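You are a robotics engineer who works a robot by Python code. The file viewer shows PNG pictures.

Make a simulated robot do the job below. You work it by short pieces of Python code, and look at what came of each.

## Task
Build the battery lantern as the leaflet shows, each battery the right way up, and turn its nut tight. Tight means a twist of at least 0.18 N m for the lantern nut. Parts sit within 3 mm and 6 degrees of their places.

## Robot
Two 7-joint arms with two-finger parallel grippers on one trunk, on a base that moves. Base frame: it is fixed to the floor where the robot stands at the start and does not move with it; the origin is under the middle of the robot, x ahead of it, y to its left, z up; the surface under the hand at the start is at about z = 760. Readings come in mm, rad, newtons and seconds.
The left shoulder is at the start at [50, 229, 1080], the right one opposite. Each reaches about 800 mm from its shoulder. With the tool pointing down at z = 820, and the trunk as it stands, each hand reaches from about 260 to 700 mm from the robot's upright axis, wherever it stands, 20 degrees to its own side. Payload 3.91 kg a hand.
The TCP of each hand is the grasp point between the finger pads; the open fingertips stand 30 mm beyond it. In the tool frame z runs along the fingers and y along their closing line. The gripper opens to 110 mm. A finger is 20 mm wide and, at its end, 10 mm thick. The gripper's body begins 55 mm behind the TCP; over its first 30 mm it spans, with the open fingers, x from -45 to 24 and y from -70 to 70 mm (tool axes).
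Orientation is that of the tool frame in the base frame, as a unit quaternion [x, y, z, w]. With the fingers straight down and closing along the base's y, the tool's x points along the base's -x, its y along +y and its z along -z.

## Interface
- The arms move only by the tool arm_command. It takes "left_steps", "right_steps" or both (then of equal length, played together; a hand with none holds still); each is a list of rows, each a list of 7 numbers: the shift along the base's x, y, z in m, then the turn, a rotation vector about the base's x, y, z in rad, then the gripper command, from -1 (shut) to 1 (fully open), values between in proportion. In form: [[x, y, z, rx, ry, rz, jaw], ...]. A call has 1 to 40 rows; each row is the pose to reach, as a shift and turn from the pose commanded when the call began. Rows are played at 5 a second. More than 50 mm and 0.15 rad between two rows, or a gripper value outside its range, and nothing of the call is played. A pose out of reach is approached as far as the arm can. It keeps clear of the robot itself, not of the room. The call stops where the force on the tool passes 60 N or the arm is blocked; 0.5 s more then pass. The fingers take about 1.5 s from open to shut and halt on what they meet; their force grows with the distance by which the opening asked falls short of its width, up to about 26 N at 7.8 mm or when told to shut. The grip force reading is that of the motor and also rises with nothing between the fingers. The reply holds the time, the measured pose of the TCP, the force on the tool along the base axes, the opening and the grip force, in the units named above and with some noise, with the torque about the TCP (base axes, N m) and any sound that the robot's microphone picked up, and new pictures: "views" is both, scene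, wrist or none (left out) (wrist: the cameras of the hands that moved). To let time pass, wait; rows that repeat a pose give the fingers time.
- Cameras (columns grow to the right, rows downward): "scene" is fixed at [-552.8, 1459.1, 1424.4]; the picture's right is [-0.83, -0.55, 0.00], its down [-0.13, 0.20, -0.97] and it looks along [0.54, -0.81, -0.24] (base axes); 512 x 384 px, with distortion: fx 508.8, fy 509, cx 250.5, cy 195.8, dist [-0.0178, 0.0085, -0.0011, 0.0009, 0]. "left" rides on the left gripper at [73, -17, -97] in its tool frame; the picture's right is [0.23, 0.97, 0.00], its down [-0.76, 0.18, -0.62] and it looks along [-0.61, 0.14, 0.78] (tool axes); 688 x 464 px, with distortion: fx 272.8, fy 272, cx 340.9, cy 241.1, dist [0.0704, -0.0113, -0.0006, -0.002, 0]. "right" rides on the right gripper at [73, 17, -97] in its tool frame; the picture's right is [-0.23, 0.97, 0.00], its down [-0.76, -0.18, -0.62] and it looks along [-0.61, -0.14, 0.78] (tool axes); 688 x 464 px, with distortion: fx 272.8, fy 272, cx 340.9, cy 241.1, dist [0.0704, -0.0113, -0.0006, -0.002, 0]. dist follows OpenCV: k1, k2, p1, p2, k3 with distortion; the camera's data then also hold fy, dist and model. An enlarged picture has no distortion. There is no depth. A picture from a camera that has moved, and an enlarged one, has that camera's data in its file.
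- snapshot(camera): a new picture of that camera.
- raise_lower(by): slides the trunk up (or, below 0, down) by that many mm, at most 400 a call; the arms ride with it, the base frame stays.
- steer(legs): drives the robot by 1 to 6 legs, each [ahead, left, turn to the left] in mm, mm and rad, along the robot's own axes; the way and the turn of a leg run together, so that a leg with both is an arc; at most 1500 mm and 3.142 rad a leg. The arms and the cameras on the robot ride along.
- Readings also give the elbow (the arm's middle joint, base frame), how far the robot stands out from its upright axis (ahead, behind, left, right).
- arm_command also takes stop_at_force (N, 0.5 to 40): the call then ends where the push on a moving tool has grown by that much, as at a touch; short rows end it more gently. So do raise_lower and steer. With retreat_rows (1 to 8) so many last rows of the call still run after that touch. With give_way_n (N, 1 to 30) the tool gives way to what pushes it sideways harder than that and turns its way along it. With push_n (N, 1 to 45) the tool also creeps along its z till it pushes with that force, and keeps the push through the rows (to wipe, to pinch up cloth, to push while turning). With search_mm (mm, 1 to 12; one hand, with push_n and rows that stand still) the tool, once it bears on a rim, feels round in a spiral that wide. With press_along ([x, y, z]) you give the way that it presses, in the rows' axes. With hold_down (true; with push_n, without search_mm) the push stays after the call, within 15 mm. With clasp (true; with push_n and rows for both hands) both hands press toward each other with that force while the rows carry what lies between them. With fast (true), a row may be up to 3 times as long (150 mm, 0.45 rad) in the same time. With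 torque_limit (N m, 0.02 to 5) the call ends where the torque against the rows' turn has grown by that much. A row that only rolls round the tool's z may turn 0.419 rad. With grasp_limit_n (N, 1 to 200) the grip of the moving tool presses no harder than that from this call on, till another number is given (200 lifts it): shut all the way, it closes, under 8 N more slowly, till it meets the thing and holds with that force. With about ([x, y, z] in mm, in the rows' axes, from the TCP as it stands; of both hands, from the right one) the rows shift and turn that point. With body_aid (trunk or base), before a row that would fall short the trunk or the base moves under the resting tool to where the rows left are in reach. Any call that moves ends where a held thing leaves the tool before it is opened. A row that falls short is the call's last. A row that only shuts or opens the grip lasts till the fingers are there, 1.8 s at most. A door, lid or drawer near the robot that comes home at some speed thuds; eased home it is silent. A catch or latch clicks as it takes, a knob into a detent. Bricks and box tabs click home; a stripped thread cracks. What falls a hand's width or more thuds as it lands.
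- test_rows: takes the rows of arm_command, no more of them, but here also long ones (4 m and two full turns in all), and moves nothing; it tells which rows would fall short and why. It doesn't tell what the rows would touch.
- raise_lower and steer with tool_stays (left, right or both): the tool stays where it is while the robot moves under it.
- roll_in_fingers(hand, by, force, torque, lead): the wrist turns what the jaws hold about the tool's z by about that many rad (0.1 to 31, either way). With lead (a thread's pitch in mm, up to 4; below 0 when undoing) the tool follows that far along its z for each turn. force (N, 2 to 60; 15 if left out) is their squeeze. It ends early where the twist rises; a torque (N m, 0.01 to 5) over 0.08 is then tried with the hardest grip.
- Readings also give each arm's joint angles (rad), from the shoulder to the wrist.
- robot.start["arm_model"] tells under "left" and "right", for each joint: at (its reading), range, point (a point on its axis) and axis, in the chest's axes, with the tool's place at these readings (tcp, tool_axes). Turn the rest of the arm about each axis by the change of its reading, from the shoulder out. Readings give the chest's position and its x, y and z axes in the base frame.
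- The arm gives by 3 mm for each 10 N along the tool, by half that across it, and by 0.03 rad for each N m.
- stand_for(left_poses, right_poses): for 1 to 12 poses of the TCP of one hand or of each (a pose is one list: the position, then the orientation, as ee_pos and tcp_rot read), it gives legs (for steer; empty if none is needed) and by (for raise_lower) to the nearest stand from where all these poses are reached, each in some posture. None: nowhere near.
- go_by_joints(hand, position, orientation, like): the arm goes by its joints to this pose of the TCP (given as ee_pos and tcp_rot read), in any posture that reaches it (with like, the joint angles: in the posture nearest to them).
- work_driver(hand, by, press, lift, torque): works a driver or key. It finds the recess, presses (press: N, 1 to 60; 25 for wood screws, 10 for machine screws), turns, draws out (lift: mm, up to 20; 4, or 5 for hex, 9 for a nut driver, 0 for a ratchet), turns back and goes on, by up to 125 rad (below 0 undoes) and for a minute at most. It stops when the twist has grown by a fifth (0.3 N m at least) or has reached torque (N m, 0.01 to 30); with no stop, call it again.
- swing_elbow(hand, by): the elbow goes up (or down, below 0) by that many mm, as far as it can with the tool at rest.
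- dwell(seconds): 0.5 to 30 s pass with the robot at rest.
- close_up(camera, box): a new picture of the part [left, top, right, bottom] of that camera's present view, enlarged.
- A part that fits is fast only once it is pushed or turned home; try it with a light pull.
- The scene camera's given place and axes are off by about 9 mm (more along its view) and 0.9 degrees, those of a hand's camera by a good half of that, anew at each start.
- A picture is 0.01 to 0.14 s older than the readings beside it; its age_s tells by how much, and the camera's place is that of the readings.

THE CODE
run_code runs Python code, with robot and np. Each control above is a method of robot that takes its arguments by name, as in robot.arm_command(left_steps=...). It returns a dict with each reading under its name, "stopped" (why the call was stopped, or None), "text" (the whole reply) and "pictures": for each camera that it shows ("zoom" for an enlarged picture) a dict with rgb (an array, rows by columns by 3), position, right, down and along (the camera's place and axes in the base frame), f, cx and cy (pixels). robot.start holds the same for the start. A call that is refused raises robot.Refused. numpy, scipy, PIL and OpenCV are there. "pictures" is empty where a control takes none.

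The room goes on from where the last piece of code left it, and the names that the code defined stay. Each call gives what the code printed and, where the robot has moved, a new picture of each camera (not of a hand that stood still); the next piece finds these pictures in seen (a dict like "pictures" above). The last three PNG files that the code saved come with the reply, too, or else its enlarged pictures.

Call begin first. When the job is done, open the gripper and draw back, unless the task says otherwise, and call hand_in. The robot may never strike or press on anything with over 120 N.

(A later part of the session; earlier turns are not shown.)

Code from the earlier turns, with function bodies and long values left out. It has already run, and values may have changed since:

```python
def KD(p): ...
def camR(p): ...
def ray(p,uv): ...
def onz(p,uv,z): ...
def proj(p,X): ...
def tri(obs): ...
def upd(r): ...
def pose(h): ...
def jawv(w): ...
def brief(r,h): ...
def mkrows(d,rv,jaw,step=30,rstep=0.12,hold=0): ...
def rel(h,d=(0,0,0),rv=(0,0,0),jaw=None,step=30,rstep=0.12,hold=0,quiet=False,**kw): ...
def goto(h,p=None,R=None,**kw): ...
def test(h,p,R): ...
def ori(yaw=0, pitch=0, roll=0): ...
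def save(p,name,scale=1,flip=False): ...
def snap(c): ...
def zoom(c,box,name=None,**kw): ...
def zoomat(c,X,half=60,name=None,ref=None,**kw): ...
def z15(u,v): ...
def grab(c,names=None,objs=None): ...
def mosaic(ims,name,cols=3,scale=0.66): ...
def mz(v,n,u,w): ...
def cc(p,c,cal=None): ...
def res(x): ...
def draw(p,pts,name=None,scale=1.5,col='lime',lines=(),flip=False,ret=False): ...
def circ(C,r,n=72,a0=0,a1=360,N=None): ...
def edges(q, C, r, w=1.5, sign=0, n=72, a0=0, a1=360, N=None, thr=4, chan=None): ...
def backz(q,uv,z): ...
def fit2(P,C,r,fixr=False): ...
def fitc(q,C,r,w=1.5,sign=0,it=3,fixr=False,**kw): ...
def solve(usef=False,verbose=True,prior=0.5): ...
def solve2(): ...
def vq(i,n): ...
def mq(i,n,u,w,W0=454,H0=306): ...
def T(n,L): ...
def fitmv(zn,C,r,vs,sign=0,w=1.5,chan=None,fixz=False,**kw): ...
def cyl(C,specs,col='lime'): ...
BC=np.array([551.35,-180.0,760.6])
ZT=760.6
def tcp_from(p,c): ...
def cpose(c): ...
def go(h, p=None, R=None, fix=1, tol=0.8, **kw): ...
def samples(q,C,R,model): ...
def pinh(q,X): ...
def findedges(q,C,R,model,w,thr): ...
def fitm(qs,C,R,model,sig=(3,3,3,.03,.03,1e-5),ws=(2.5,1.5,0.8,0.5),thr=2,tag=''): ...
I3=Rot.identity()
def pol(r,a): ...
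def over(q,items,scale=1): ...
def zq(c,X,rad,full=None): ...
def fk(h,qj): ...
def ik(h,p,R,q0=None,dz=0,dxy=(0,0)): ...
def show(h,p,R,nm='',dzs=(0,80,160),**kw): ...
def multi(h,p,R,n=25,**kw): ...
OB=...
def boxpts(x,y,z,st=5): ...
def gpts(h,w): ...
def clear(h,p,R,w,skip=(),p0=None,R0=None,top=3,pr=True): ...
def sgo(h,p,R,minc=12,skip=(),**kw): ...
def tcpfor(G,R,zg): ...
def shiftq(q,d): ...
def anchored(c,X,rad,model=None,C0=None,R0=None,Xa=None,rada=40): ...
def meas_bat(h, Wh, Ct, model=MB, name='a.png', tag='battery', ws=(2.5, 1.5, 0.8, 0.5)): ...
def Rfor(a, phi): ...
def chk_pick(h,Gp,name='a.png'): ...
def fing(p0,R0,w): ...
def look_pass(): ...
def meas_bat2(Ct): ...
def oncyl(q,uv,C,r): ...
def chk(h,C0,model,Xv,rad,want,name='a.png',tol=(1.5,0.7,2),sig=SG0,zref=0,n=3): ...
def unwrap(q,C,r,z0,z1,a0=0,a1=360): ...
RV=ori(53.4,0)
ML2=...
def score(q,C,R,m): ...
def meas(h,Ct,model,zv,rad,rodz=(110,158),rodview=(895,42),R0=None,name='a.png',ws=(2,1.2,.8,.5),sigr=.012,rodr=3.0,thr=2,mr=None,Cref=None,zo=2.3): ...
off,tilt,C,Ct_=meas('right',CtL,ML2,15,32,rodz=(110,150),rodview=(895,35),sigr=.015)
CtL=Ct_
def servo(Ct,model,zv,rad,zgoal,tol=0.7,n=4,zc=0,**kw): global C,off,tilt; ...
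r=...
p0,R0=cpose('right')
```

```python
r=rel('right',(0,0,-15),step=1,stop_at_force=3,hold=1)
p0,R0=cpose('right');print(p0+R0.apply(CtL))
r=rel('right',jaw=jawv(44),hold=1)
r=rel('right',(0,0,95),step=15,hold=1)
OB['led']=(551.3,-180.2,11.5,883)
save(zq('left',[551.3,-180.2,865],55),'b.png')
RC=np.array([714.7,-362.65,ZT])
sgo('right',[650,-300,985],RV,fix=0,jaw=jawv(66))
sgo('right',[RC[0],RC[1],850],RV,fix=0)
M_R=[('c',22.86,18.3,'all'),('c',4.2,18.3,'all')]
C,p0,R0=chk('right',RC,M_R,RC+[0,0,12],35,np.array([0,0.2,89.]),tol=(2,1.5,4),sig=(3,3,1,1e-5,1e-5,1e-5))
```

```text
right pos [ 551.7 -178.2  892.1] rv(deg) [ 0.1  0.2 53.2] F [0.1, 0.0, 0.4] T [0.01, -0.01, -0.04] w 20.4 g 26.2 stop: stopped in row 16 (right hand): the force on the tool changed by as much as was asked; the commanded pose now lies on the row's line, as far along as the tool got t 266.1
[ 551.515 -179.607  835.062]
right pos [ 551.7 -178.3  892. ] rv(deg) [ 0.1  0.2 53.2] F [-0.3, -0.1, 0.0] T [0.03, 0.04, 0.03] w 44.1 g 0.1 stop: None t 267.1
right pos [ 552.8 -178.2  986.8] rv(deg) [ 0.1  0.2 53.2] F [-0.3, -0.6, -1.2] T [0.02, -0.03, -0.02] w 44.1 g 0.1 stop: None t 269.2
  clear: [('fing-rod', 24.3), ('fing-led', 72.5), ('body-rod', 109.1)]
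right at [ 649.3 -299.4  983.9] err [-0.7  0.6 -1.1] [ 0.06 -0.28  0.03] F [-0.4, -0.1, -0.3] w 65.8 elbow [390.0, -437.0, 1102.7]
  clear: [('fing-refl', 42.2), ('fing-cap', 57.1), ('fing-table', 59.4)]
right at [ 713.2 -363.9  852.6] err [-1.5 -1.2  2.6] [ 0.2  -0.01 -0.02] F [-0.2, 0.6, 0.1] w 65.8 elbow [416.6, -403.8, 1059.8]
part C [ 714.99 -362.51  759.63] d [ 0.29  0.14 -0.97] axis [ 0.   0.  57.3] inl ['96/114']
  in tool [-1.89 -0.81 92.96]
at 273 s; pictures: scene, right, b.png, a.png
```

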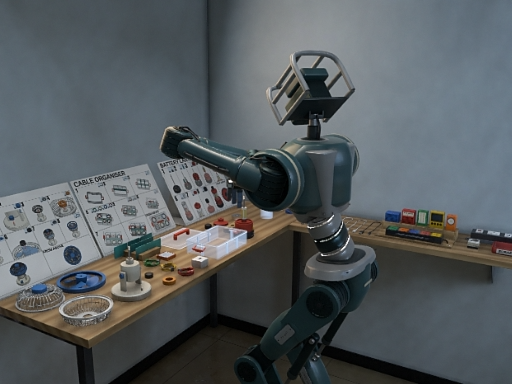

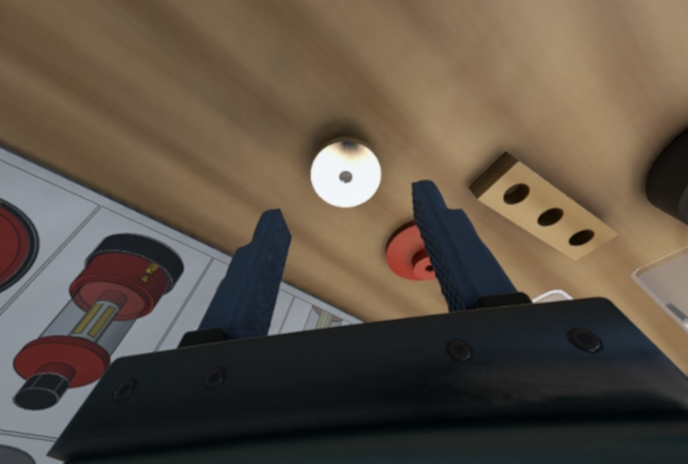

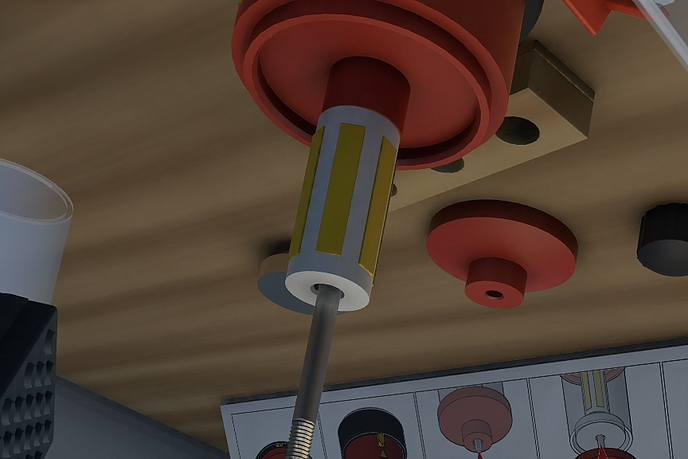

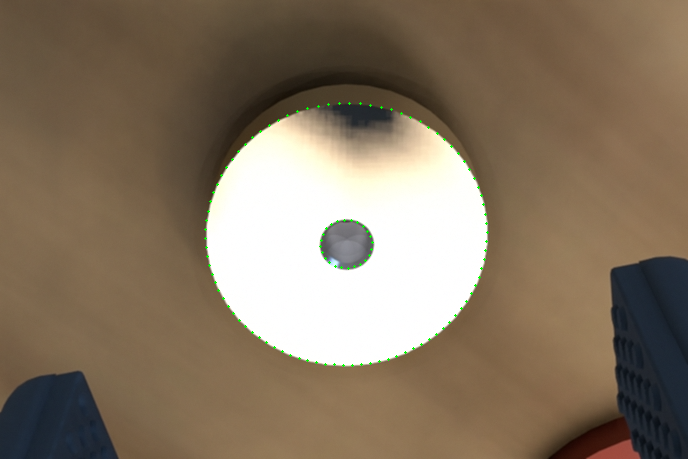

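```python
sgo('right',[714.9,-362.6,799],RV,fix=0,minc=5,step=10)
C,p0,R0=chk('right',RC,M_R,RC+[0,0,12],35,np.array([0,0,36.5]),tol=(1.0,0.6,1.2),sig=(3,3,1,1e-5,1e-5,1e-5),n=4)
r=rel('right',jaw=-1,hold=2)
assert 40<r['right_grip_width']<48
r=rel('right',(0,0,30),step=8,hold=1);del OB['refl']
full=snap('right');p0,R0=tcp_from(full,'right');q=zq('right',p0-[0,0,22],35,full)
C,R=fitm([q],p0+R0.apply([0,0,36.5]),I3,M_R,sig=(2,2,1,.01,.01,1e-5),tag='held');CtR=R0.inv().apply(C-p0);print(CtR)
save(over(q,[(C,R,M_R,'lime')]),'b.png')
sgo('right',[660,-310,990],RV,fix=0)
sgo('right',np.array([551.5,-179.5,943])-RV.apply(CtR),RV,step=25,minc=10)
MR2=[M_R,[('s',22.9,10.5,17.5),('c',22.86,18.3,'all'),('c',22.86,10,'near')]]
off,tilt,C,Ct_=meas('right',CtR,MR2,5,32,rodz=(124,150),rodview=(900,30),name='c.png')
```

```text
clear: [('fing-table', 8.4), ('fing-refl', 9.8), ('fing-holder', 38.8)]
right at [ 717.3 -362.8  798.8] err [ 2.4 -0.2 -0.2] [-0.2   0.34  0.08] F [1.4, -0.2, 0.4] w 65.8 elbow [424.9, -388.4, 1037.0]
part C [ 715.94 -363.25  759.91] d [ 1.24 -0.6  -0.69] axis [ 0.   0.  57.3] inl ['94/114']
  in tool [ 0.89  0.76 38.9 ]
part C [ 715.19 -362.75  758.92] d [ 0.49 -0.1  -1.68] axis [ 0.   0.  57.3] inl ['95/114']
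  in tool [ 0.02 -0.37 36.57]
right pos [ 714.8 -362.4  795.7] rv(deg) [ 0.1  0.4 53.2] F [0.9, 0.1, 0.4] T [0.03, 0.0, 0.02] w 44.7 g 26.1 stop: None t 276.1
right pos [ 715.9 -363.   826.9] rv(deg) [ 0.1  0.2 53.2] F [0.8, -0.4, -0.2] T [0.02, 0.01, 0.0] w 44.7 g 26.1 stop: None t 277.3
held C [ 715.17 -363.03  789.66] d [ 0.19 -0.1  -0.11] axis [-0.1  0.  57.3] inl ['84/114']
[-0.034 -0.213 36.605]
  clear: [('fing-table', 35.5), ('fing-cap', 49.2), ('fing-holder', 56.1)]
right at [ 660.4 -312.9  990.7] err [ 0.4 -2.9  0.7] [-0.31  0.11  0.04] F [0.3, -0.6, -0.7] w 44.7 elbow [396.6, -435.3, 1106.9]
  clear: [('fing-rod', 19.8), ('fing-led', 67.3), ('body-rod', 103.3)]
right at [ 551.4 -179.   977.9] err [ 0.1  0.4 -1.7] [-0.02 -0.24  0.02] F [0.3, 0.1, -0.6] w 44.7 elbow [402.2, -428.6, 1084.9]
 right ref C [ 551.35 -179.47  760.6 ] d [-0.    0.53  0.  ] axis [-0.   0.  57.3] inl ['32/52']
  right part [ 551.74 -179.12  941.39] score 0.70 lateral 0.00
 left ref C [ 550.98 -180.53  760.6 ] d [-0.37 -0.53  0.  ] axis [-0.  -0.  57.3] inl ['51/52']
  left part [ 550.95 -179.46  943.42] score 0.35 lateral 0.73
OFFSET [0.54 0.49] tilt(deg) [-0.77 -0.16] z 941.4 in tool [ 0.   -0.18 36.53]
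at 282 s; pictures: scene, right, a.png, b.png, c.png
```

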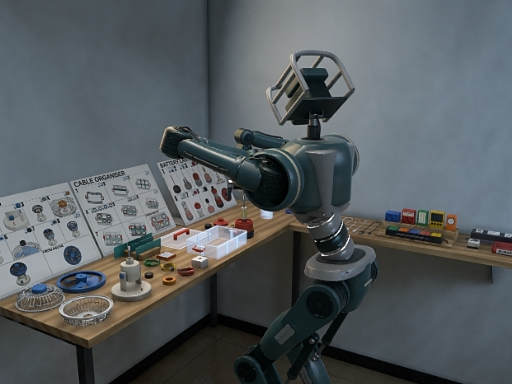

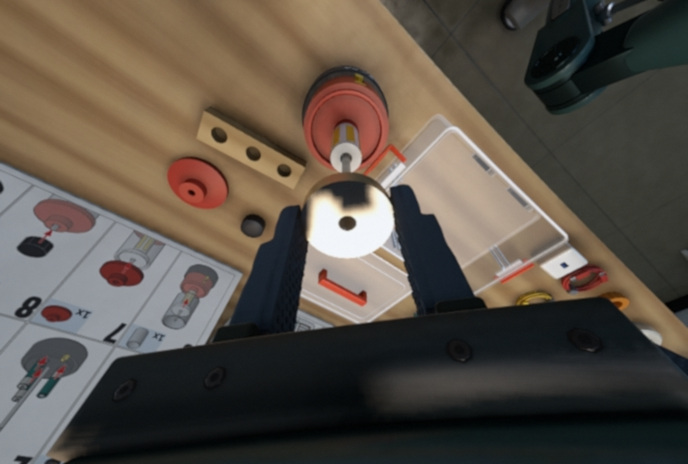

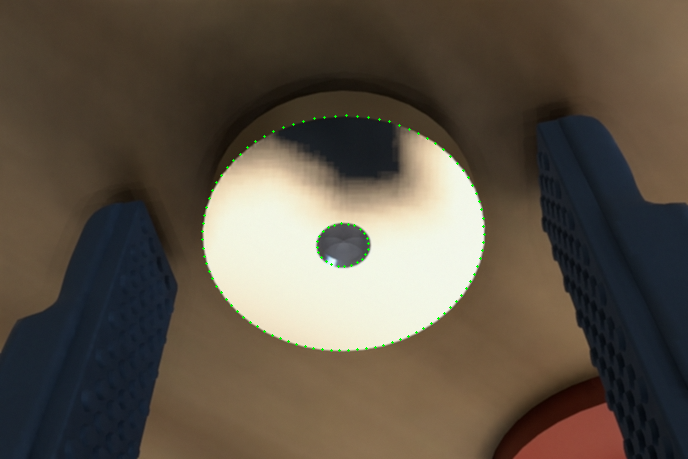

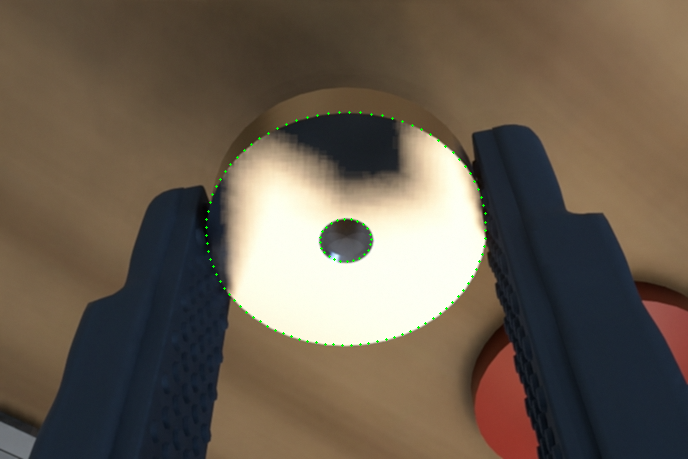

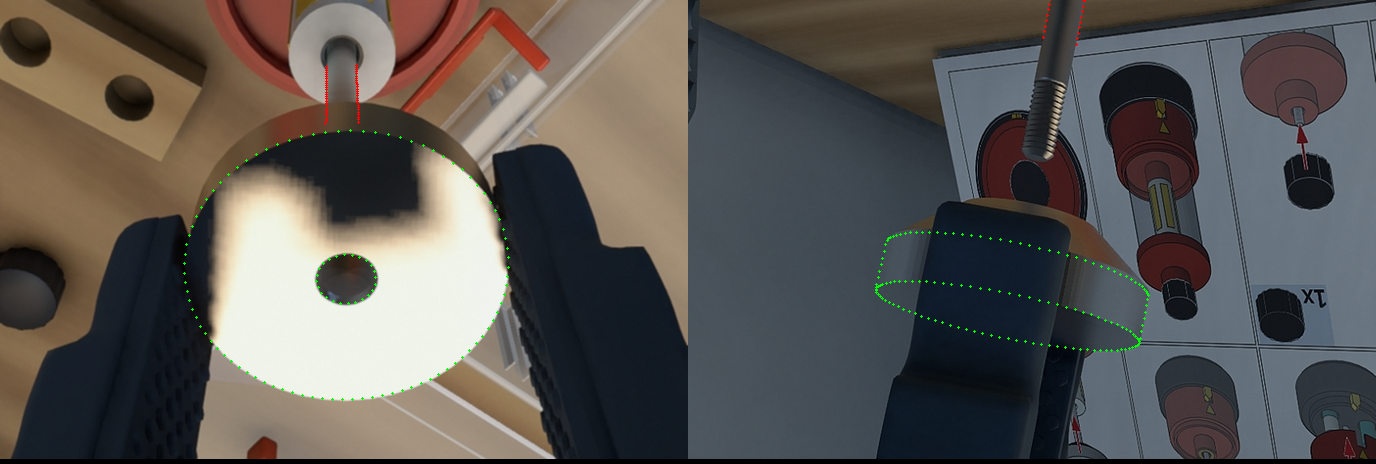

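```python
tilt=tilt*0
servo(CtR,MR2,5,32,935,n=2,tol=0.8,rodz=(124,150),rodview=(900,30),sigr=.005,thr=0.8)
q=zq('left',[551.3,-180,935],25);save(np.clip(q['rgb']*1.8,0,255).astype(np.uint8),'b.png',scale=1.5)
```

```text
right ref C [ 550.78 -179.24  760.6 ] d [-0.57  0.76  0.  ] axis [-0.   0.  57.3] inl ['15/52']
  right part [ 551.32 -180.63  934.37] score 0.71 lateral -1.38
 left ref C [ 550.96 -180.52  760.6 ] d [-0.39 -0.52  0.  ] axis [-0.  -0.  57.3] inl ['51/52']
  left part [ 550.9  -180.81  935.22] score 0.25 lateral -0.25
OFFSET [ 0.79 -1.16] tilt(deg) [-0.07 -0.04] z 934.4 in tool [ 0.21 -0.17 36.32]
 right ref C [ 550.78 -179.23  760.6 ] d [-0.57  0.77  0.  ] axis [-0.   0.  57.3] inl ['11/52']
  right part [ 549.89 -179.79  933.07] score 0.71 lateral 0.19
 left ref C [ 550.95 -180.53  760.6 ] d [-0.4  -0.53  0.  ] axis [-0.  -0.  57.3] inl ['51/52']
  left part [ 549.71 -180.72  935.37] score 0.31 lateral -1.02
OFFSET [-0.89 -0.55] tilt(deg) [-0.09 -0.07] z 933.1 in tool [ 0.21 -0.17 36.32]
at 284 s; pictures: scene, right, a.png, b.png
```

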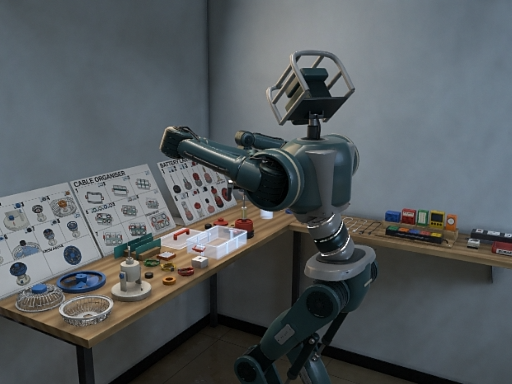

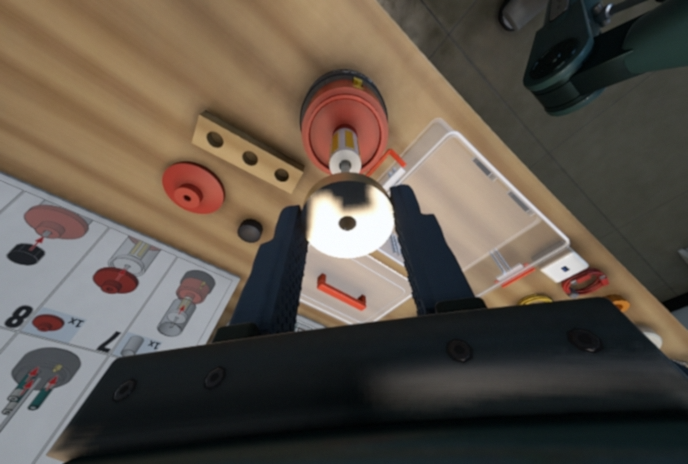

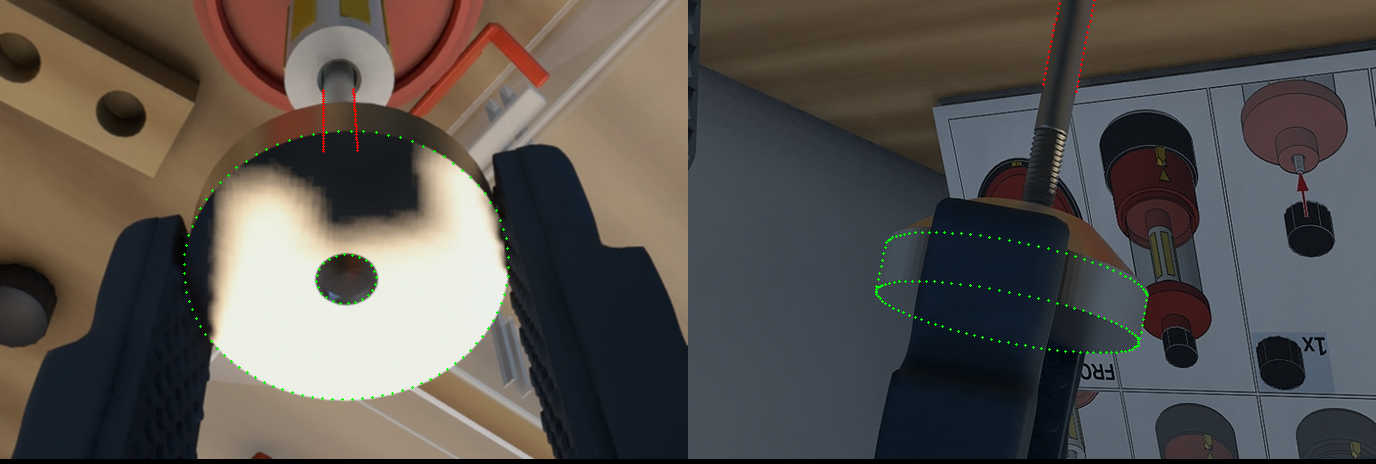

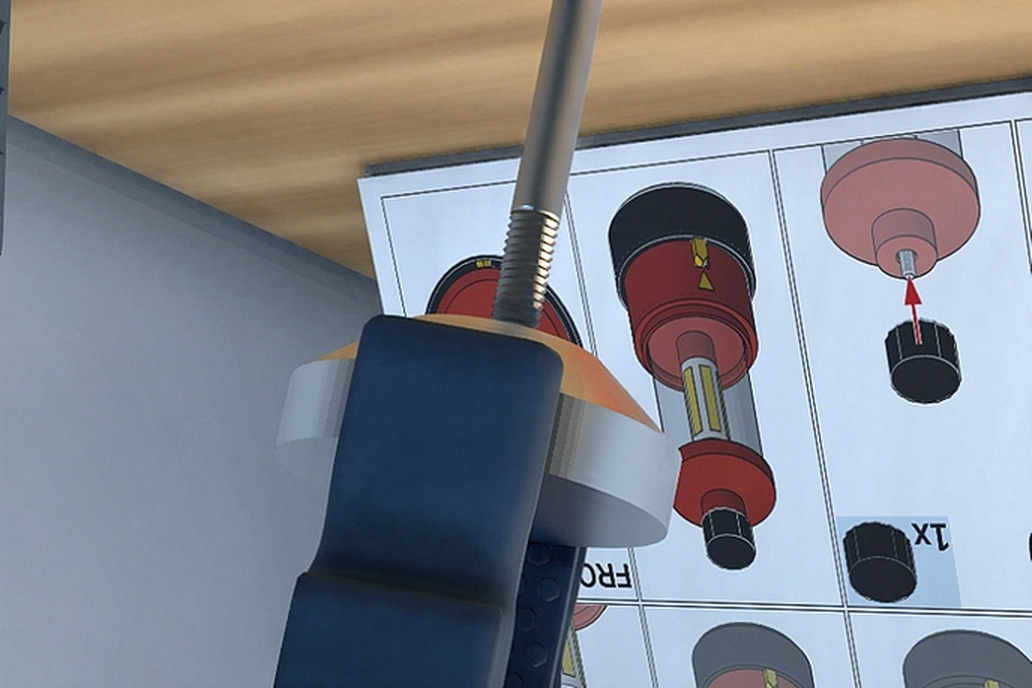

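```python
r=rel('right',(0.9,0.65,0),hold=1)
r=rel('right',(0,0,-24),step=1.5,stop_at_force=2.5,hold=1)
if not r['stopped']: r=rel('right',(0,0,-32),step=1.2,stop_at_force=3,hold=1)
p0,R0=cpose('right');print(p0+R0.apply(CtR))
mosaic([zq('right',p0-[0,0,25],40),zq('left',p0-[0,0,30],45)],'a.png',cols=2,scale=1)
```

```text
right pos [ 551.8 -178.7  970.8] rv(deg) [ 0.5 -0.1 53.2] F [0.5, -0.1, -0.9] T [-0.02, 0.0, 0.03] w 44.7 g 26.2 stop: None t 284.2
right pos [ 550.9 -179.1  945. ] rv(deg) [ 0.5 -0.1 53.2] F [0.4, 0.4, 0.2] T [0.05, -0.01, 0.0] w 44.7 g 25.5 stop: None t 287.8
right pos [ 550.6 -180.   918.3] rv(deg) [ 0.5 -0.1 53.2] F [0.0, 0.0, 0.8] T [0.01, 0.01, -0.01] w 44.7 g 25.6 stop: stopped in row 27 (right hand): the force on the tool changed by as much as was asked; the commanded pose now lies on the row's line, as far along as the tool got t 293.6
[ 549.34  -178.771  882.572]
at 294 s; pictures: scene, right, a.png
```

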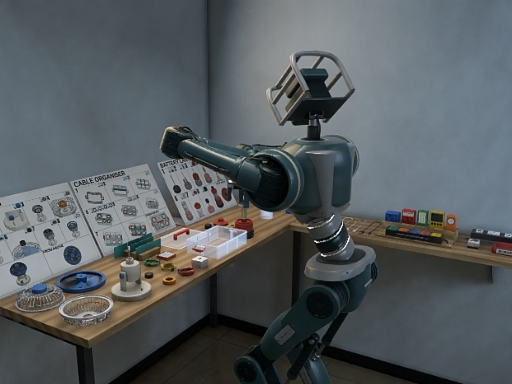

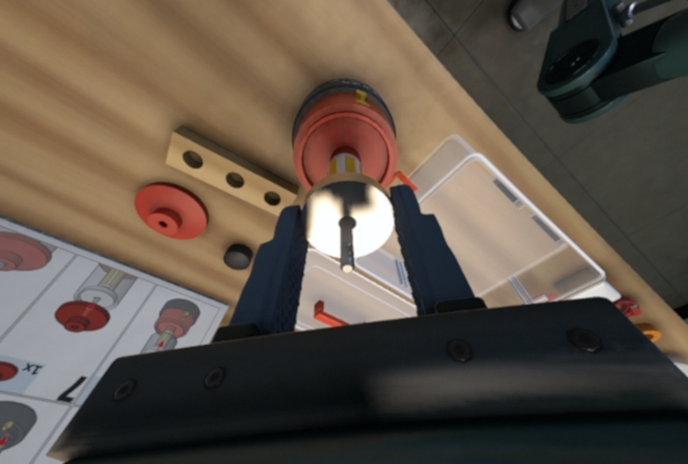

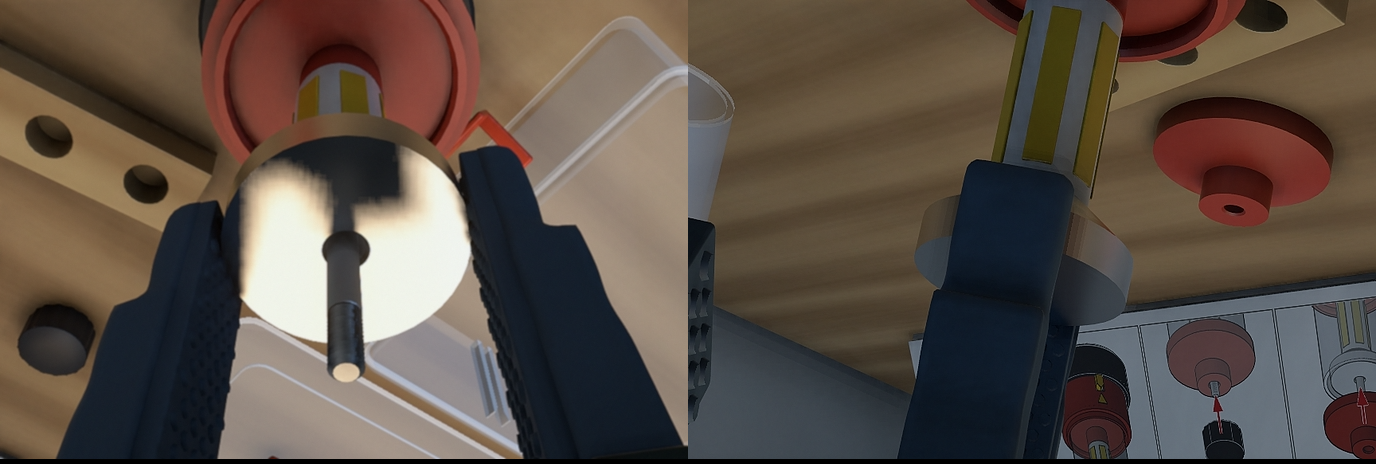

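```python
r=rel('right',jaw=jawv(62),hold=1)
r=rel('right',(0,0,70),step=15,hold=1)
OB['refl']=(551.3,-180.0,23,901)
GC=np.array([615.1,-462.9,ZT])
sgo('right',[600,-400,975],RV,fix=0,jaw=jawv(80))
sgo('right',[GC[0],GC[1],900],RV,fix=0)
M_G=[('c',28.86,79.7,'all'),('c',26.3,79.7,'all'),('c',28.86,0,'near'),('s',28.86,3,77)]
C,p0,R0=chk('right',GC,M_G,GC+[0,0,50],52,np.array([0,0,139.5]),tol=(2,1.5,4))
sgo('right',[C[0],C[1],843],RV,fix=0,minc=5,step=12)
C,p0,R0=chk('right',GC,M_G,GC+[0,0,50],52,np.array([0,0,82.]),tol=(1.0,0.6,2),n=4)
```

```text
right pos [ 550.5 -180.   918.3] rv(deg) [ 0.5 -0.1 53.2] F [-0.5, -0.4, -0.7] T [0.0, -0.02, 0.0] w 61.8 g 0.0 stop: None t 294.4
right pos [ 552.  -179.2  989.3] rv(deg) [ 0.5 -0.1 53.2] F [0.6, 0.4, -0.4] T [0.02, 0.01, 0.03] w 61.8 g 0.1 stop: None t 295.9
  clear: [('fing-rod', 27.4), ('fing-refl', 54.6), ('fing-led', 73.5)]
right at [ 600.1 -400.3  976.1] err [ 0.1 -0.3  1.1] [-0.19  0.24  0.  ] F [-0.1, 0.3, 1.1] w 80.1 elbow [323.8, -486.7, 1095.6]
  clear: [('fing-globe', 31.0), ('fing-table', 109.4), ('body-globe', 114.0)]
right at [ 614.8 -462.6  898.9] err [-0.3  0.3 -1.1] [-0.19 -0.38  0.08] F [0.5, 0.7, 0.4] w 80.1 elbow [316.9, -492.7, 1075.1]
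part C [ 615.94 -462.51  761.89] d [0.84 0.39 1.29] axis [ 0.  -0.  57.3] inl ['182/294']
  in tool [ -0.6    0.17 137.02]
  clear: [('fing-globe', 10.6), ('fing-table', 52.4), ('body-globe', 57.0)]
right at [ 616.8 -463.8  843.4] err [ 0.9 -1.3  0.4] [ 0.11 -0.19  0.08] F [-0.3, -0.7, -0.6] w 80.1 elbow [317.9, -485.7, 1058.1]
part C [ 616.84 -463.71  759.58] d [ 1.74 -0.81 -1.02] axis [ 0.   0.  57.3] inl ['192/294']
  in tool [ 0.16  0.16 83.79]
at 301 s; pictures: scene, right, a.png
```

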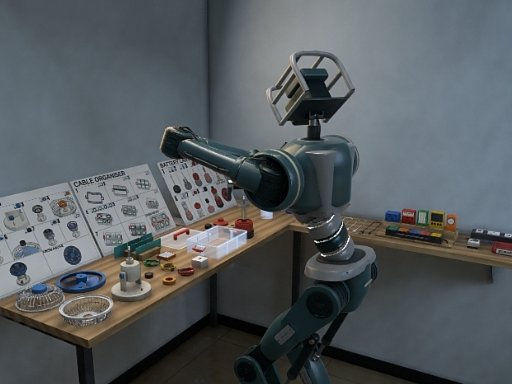

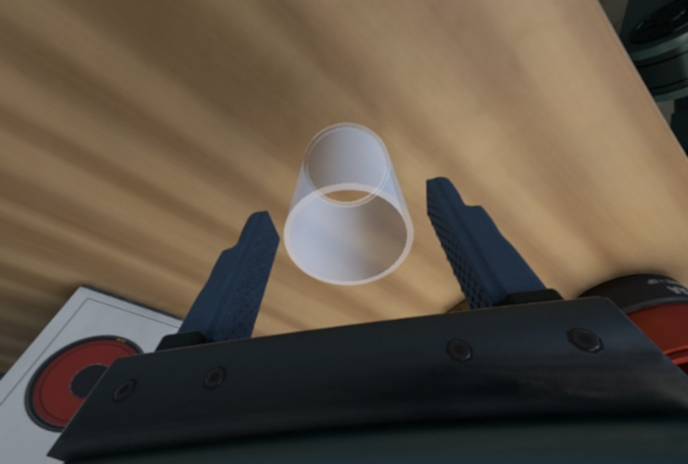

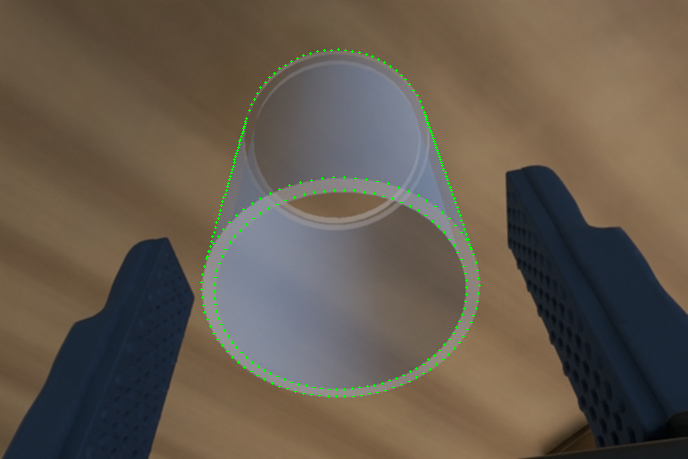

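```python
r=rel('right',jaw=-1,hold=3,grasp_limit_n=14)
assert 54<r['right_grip_width']<60
r=rel('right',(0,0,30),step=8,hold=1);del OB['globe']
full=snap('right');p0,R0=tcp_from(full,'right');q=zq('right',p0-[0,0,35],52,full)
C,R=fitm([q],p0+R0.apply([0,0,83.5]),I3,M_G,sig=(2,2,1,.01,.01,1e-5),tag='held');CtG=R0.inv().apply(C-p0);print(CtG)
sgo('right',[605,-400,1035],RV,fix=0)
sgo('right',np.array([551.4,-179.7,950])-RV.apply(CtG),RV,step=25,minc=10)
r=rel('right',(0,0,-36),step=4,stop_at_force=2.5,hold=2)
MG2=[M_G,[('s',28.86,2,48),('c',28.86,0,'near')]]
MREF=[('c',10.95,75.7,'near'),('c',36.99,61.8,'near'),('c',32.82,66.77,'all'),('c',30.59,66.74,'all'),('s',37,33,60)]
off,tilt,C,Ct_=meas('right',CtG,MG2,20,55,mr=MREF,rodview=(825,45),thr=1.2)
```

```text
right pos [ 616.6 -462.3  843.6] rv(deg) [ 0.   0.4 53.3] F [-0.4, -0.3, 0.2] T [-0.03, 0.04, 0.0] w 57.2 g 12.0 stop: None t 303.2
right pos [ 615.2 -462.7  873.2] rv(deg) [ 0.   0.4 53.3] F [-0.8, 1.0, -0.4] T [0.02, -0.01, 0.05] w 57.2 g 12.5 stop: None t 304.4
held C [ 614.71 -465.11  789.08] d [ 0.44 -0.14  0.11] axis [ 0.1  0.1 57.3] inl ['196/294']
[-0.152 -0.436 83.386]
  clear: [('fing-table', 81.7), ('fing-holder', 160.9), ('body-table', 166.4)]
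right at [ 605.6 -399.9 1035.6] err [0.6 0.1 0.6] [ 0.11 -0.27 -0.09] F [-0.3, 0.2, -0.8] w 57.2 elbow [338.0, -477.7, 1107.5]
  clear: [('fing-rod', 72.8), ('fing-refl', 102.5), ('fing-led', 120.7)]
right at [ 550.4 -177.  1033.8] err [-0.6  2.5  0.4] [-0.16  0.08 -0.17] F [-0.6, -0.2, 0.0] w 57.2 elbow [411.2, -411.6, 1097.7]
right pos [ 550.4 -175.9  998. ] rv(deg) [-0.1  0.1 53.1] F [0.2, -0.2, -0.4] T [0.01, -0.02, -0.02] w 57.2 g 12.5 stop: None t 311.7
 right ref C [ 552.42 -178.41  760.  ] d [ 1.07  1.59 -0.6 ] axis [-0.   0.  57.3] inl ['186/284']
  right part [ 552.14 -176.56  914.07] score 0.54 lateral 1.59
 left ref C [ 550.19 -179.75  761.84] d [-1.16  0.25  1.24] axis [-0.  -0.  57.3] inl ['241/297']
  left part [ 549.92 -178.16  915.76] score 0.80 lateral 0.92
OFFSET [-0.42  1.74] tilt(deg) [-0.24  0.02] z 914.1 in tool [-0.22 -0.41 83.43]
at 312 s; pictures: scene, right, a.png
```

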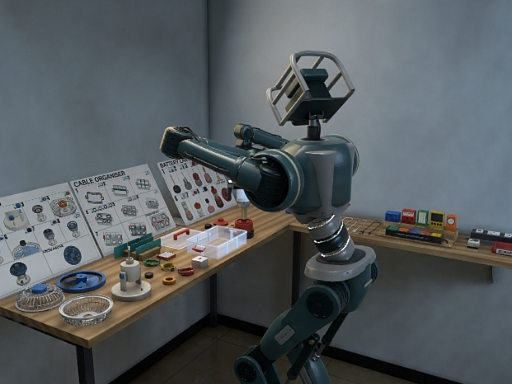

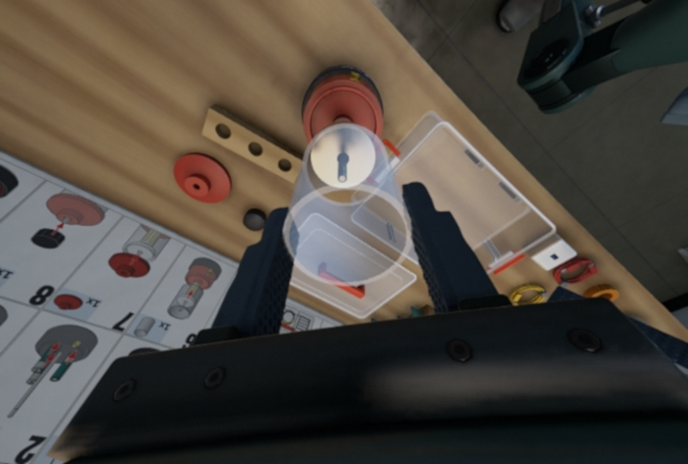

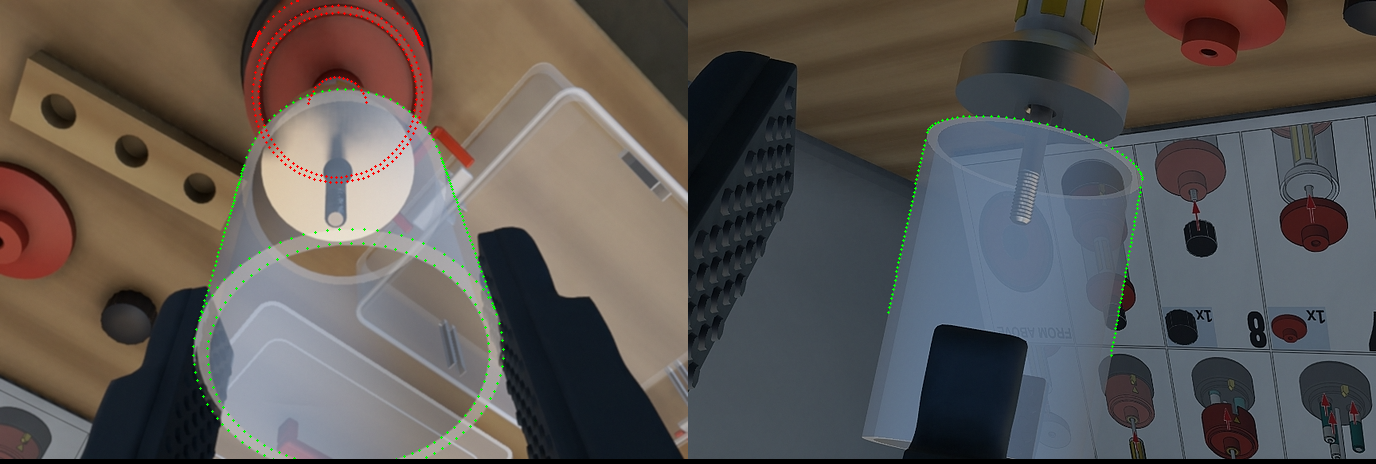

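```python
r=rel('right',(0.4,-1.7,-4),hold=2)
r=rel('right',(0,0,-76),step=3,stop_at_force=2.5,hold=2)
off,tilt,C,Ct_=meas('right',CtG,MG2,10,50,mr=MREF,rodview=(820,45),thr=1.2,zo=1.5)
```

```text
right pos [ 551.9 -177.8  993. ] rv(deg) [ 0.   0.2 53.2] F [-0.7, -0.5, 0.1] T [0.01, 0.0, -0.01] w 57.2 g 12.2 stop: None t 312.4
right pos [ 551.1 -178.6  916.6] rv(deg) [ 0.   0.2 53.2] F [0.7, -0.1, -1.0] T [-0.01, 0.03, -0.05] w 57.2 g 12.3 stop: None t 318.2
 right ref C [ 552.68 -178.99  759.98] d [ 1.33  1.01 -0.62] axis [ 0.  -0.  57.3] inl ['181/284']
  right part [ 552.31 -178.35  833.82] score 0.50 lateral 0.73
 left ref C [ 550.16 -179.76  761.87] d [-1.19  0.24  1.27] axis [-0.  -0.  57.3] inl ['206/297']
  left part [ 550.12 -179.49  835.32] score 0.97 lateral 0.16
OFFSET [-0.39  0.63] tilt(deg) [-0.24  0.04] z 833.8 in tool [-0.18 -0.38 83.34]
at 318 s; pictures: scene, right, a.png
```

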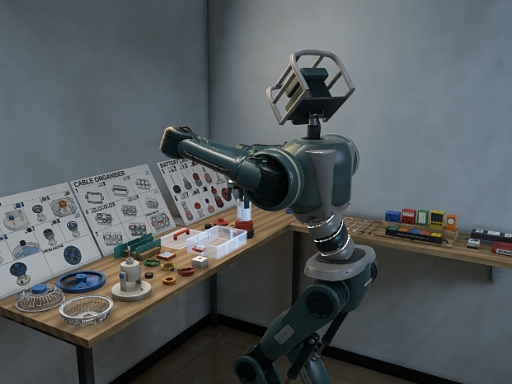

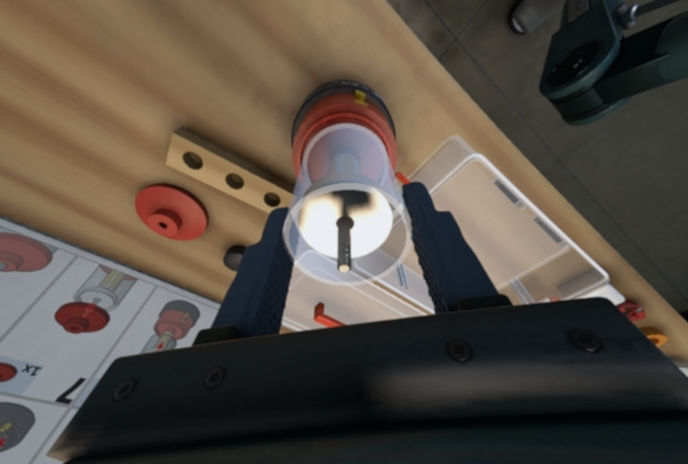

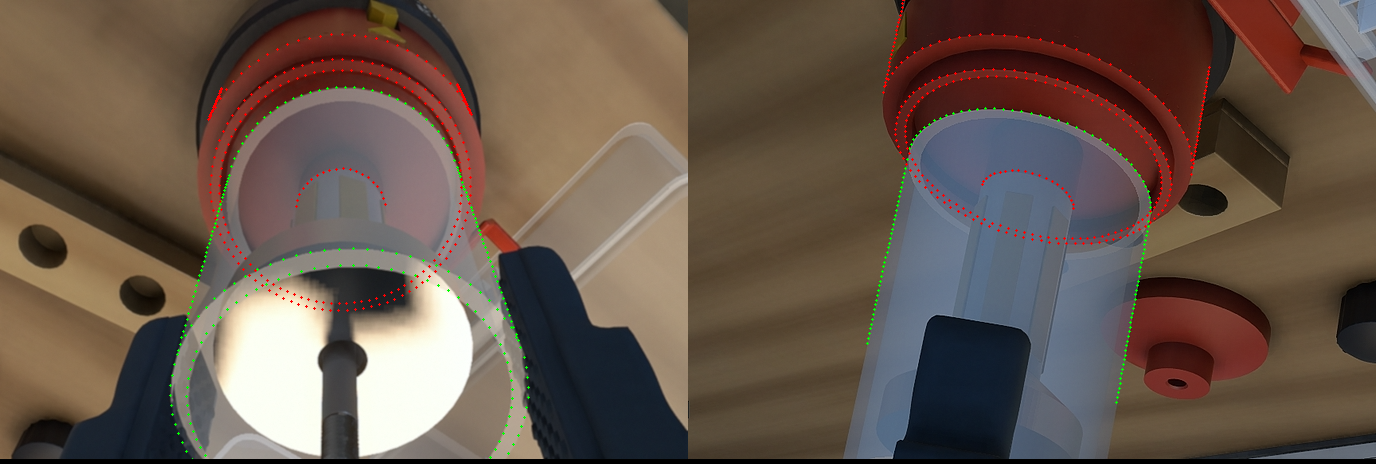

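```python
r=rel('right',(0.3,-0.5,-2),hold=1)
r=rel('right',(0,0,-13),step=1,stop_at_force=3,hold=2)
off,tilt,C,Ct_=meas('right',CtG,[M_G,[('s',28.86,8,48)]],20,50,mr=MREF,rodview=(820,45),thr=1.2,zo=1.5)
```

```text
right pos [ 551.6 -178.2  915.6] rv(deg) [-0.1  0.2 53. ] F [0.5, -0.8, -0.2] T [0.03, 0.02, 0.0] w 57.2 g 12.2 stop: None t 319.0
right pos [ 551.8 -178.8  905.4] rv(deg) [-0.1  0.2 53. ] F [0.5, -0.5, -0.9] T [0.03, -0.01, 0.0] w 57.2 g 12.6 stop: stopped in row 11 (right hand): the force on the tool changed by as much as was asked; the commanded pose now lies on the row's line, as far along as the tool got t 321.8
 right ref C [ 551.82 -179.4   759.31] d [ 0.47  0.6  -1.29] axis [ 0.  -0.  57.3] inl ['184/284']
  right part [ 552.03 -179.75  821.07] score 0.48 lateral -0.39
 left ref C [ 550.47 -179.92  761.88] d [-0.88  0.08  1.28] axis [-0.  -0.  57.3] inl ['202/297']
  left part [ 550.98 -180.58  822.48] score 0.95 lateral -0.10
OFFSET [ 0.2  -0.35] tilt(deg) [-0.18  0.03] z 821.1 in tool [-0.19 -0.42 83.3 ]
at 322 s; pictures: scene, right, a.png
```

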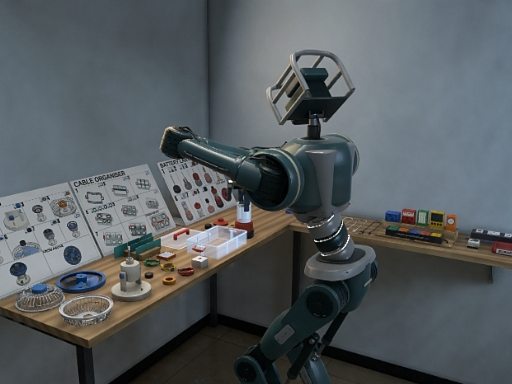

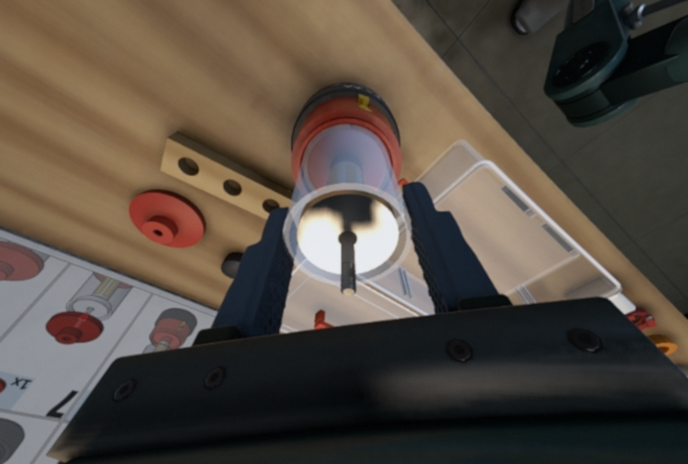

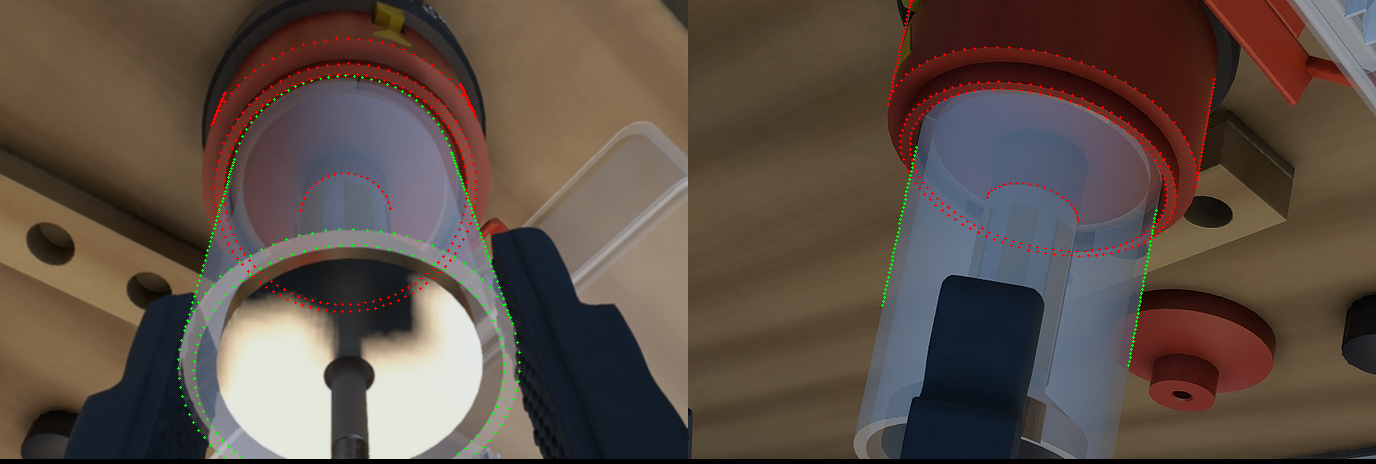

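```python
r=rel('right',jaw=jawv(76),hold=2,grasp_limit_n=200)
r=rel('right',(0,0,85),step=15,hold=1)
OB['globe']=(551.3,-180.0,29,903)
CC=np.array([727.75,-261.15,ZT])
sgo('right',[680,-260,980],RV,fix=0,jaw=jawv(46))
sgo('right',[CC[0],CC[1],855],RV,fix=0)
M_C=[('c',12.93,26,'all'),('c',32.79,8,'all'),('c',3.63,25.2,'all'),('c',4.3,26,'all')]
C,p0,R0=chk('right',CC,M_C,CC+[0,0,12],42,np.array([0,0,95.]),tol=(2,1.5,4),sig=(3,3,1.5,1e-5,1e-5,1e-5))
sgo('right',[C[0],C[1],809],RV,fix=0,minc=-20,skip=('cap',),step=10)
C,p0,R0=chk('right',CC,M_C,CC+[0,0,12],42,np.array([0,-0.1,46.5]),tol=(1.0,0.6,1.2),sig=(3,3,1.5,1e-5,1e-5,1e-5),n=4)
mosaic([zq('left',CC+[0,0,15],40)],'b.png',cols=1,scale=1)
```

```text
right pos [ 551.8 -178.8  905.4] rv(deg) [-0.1  0.2 53. ] F [-1.0, -1.0, -0.1] T [0.01, -0.04, 0.01] w 75.9 g 0.1 stop: None t 322.8
right pos [ 549.8 -178.2  991. ] rv(deg) [-0.1  0.2 53.6] F [-0.7, -0.1, -0.5] T [0.02, 0.0, 0.02] w 75.9 g 0.0 stop: None t 324.3
  clear: [('fing-rod', 26.0), ('fing-globe', 52.2), ('fing-refl', 54.8)]
right at [ 681.8 -259.5  979.9] err [ 1.8  0.5 -0.1] [-0.08  0.19  0.02] F [-0.1, -0.9, -0.2] w 46.2 elbow [425.1, -402.0, 1102.5]
  clear: [('fing-cap', 38.0), ('fing-holder', 54.3), ('fing-table', 64.4)]
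right at [ 726.6 -258.3  855.3] err [-1.2  2.8  0.3] [-0.1   0.03 -0.07] F [-0.4, 0.5, 0.0] w 46.2 elbow [444.7, -365.2, 1062.3]
part C [ 728.85 -258.85  759.92] d [ 1.1   2.3  -0.68] axis [ 0.  -0.  57.3] inl ['178/189']
  in tool [-1.12 -2.1  95.36]
part C [ 727.82 -261.5   759.49] d [ 0.07 -0.35 -1.11] axis [-0.  -0.  57.3] inl ['176/189']
  in tool [-0.75  0.82 95.01]
  clear: [('fing-table', 18.4), ('fing-holder', 27.3), ('fing-nut', 43.7)]
right at [ 727.  -261.9  808.6] err [-0.8 -0.4 -0.4] [-0.11 -0.01 -0.08] F [0.2, 0.2, -0.1] w 46.2 elbow [443.8, -355.9, 1038.6]
part C [ 727.3  -260.69  760.22] d [-0.45  0.46 -0.38] axis [-0.  -0.  57.3] inl ['153/189']
  in tool [-1.16  0.55 48.4 ]
part C [ 726.84 -259.97  759.54] d [-0.91  1.18 -1.06] axis [-0.  -0.  57.3] inl ['154/189']
  in tool [ 0.14  0.49 47.04]
at 330 s; pictures: scene, right, a.png, b.png
```

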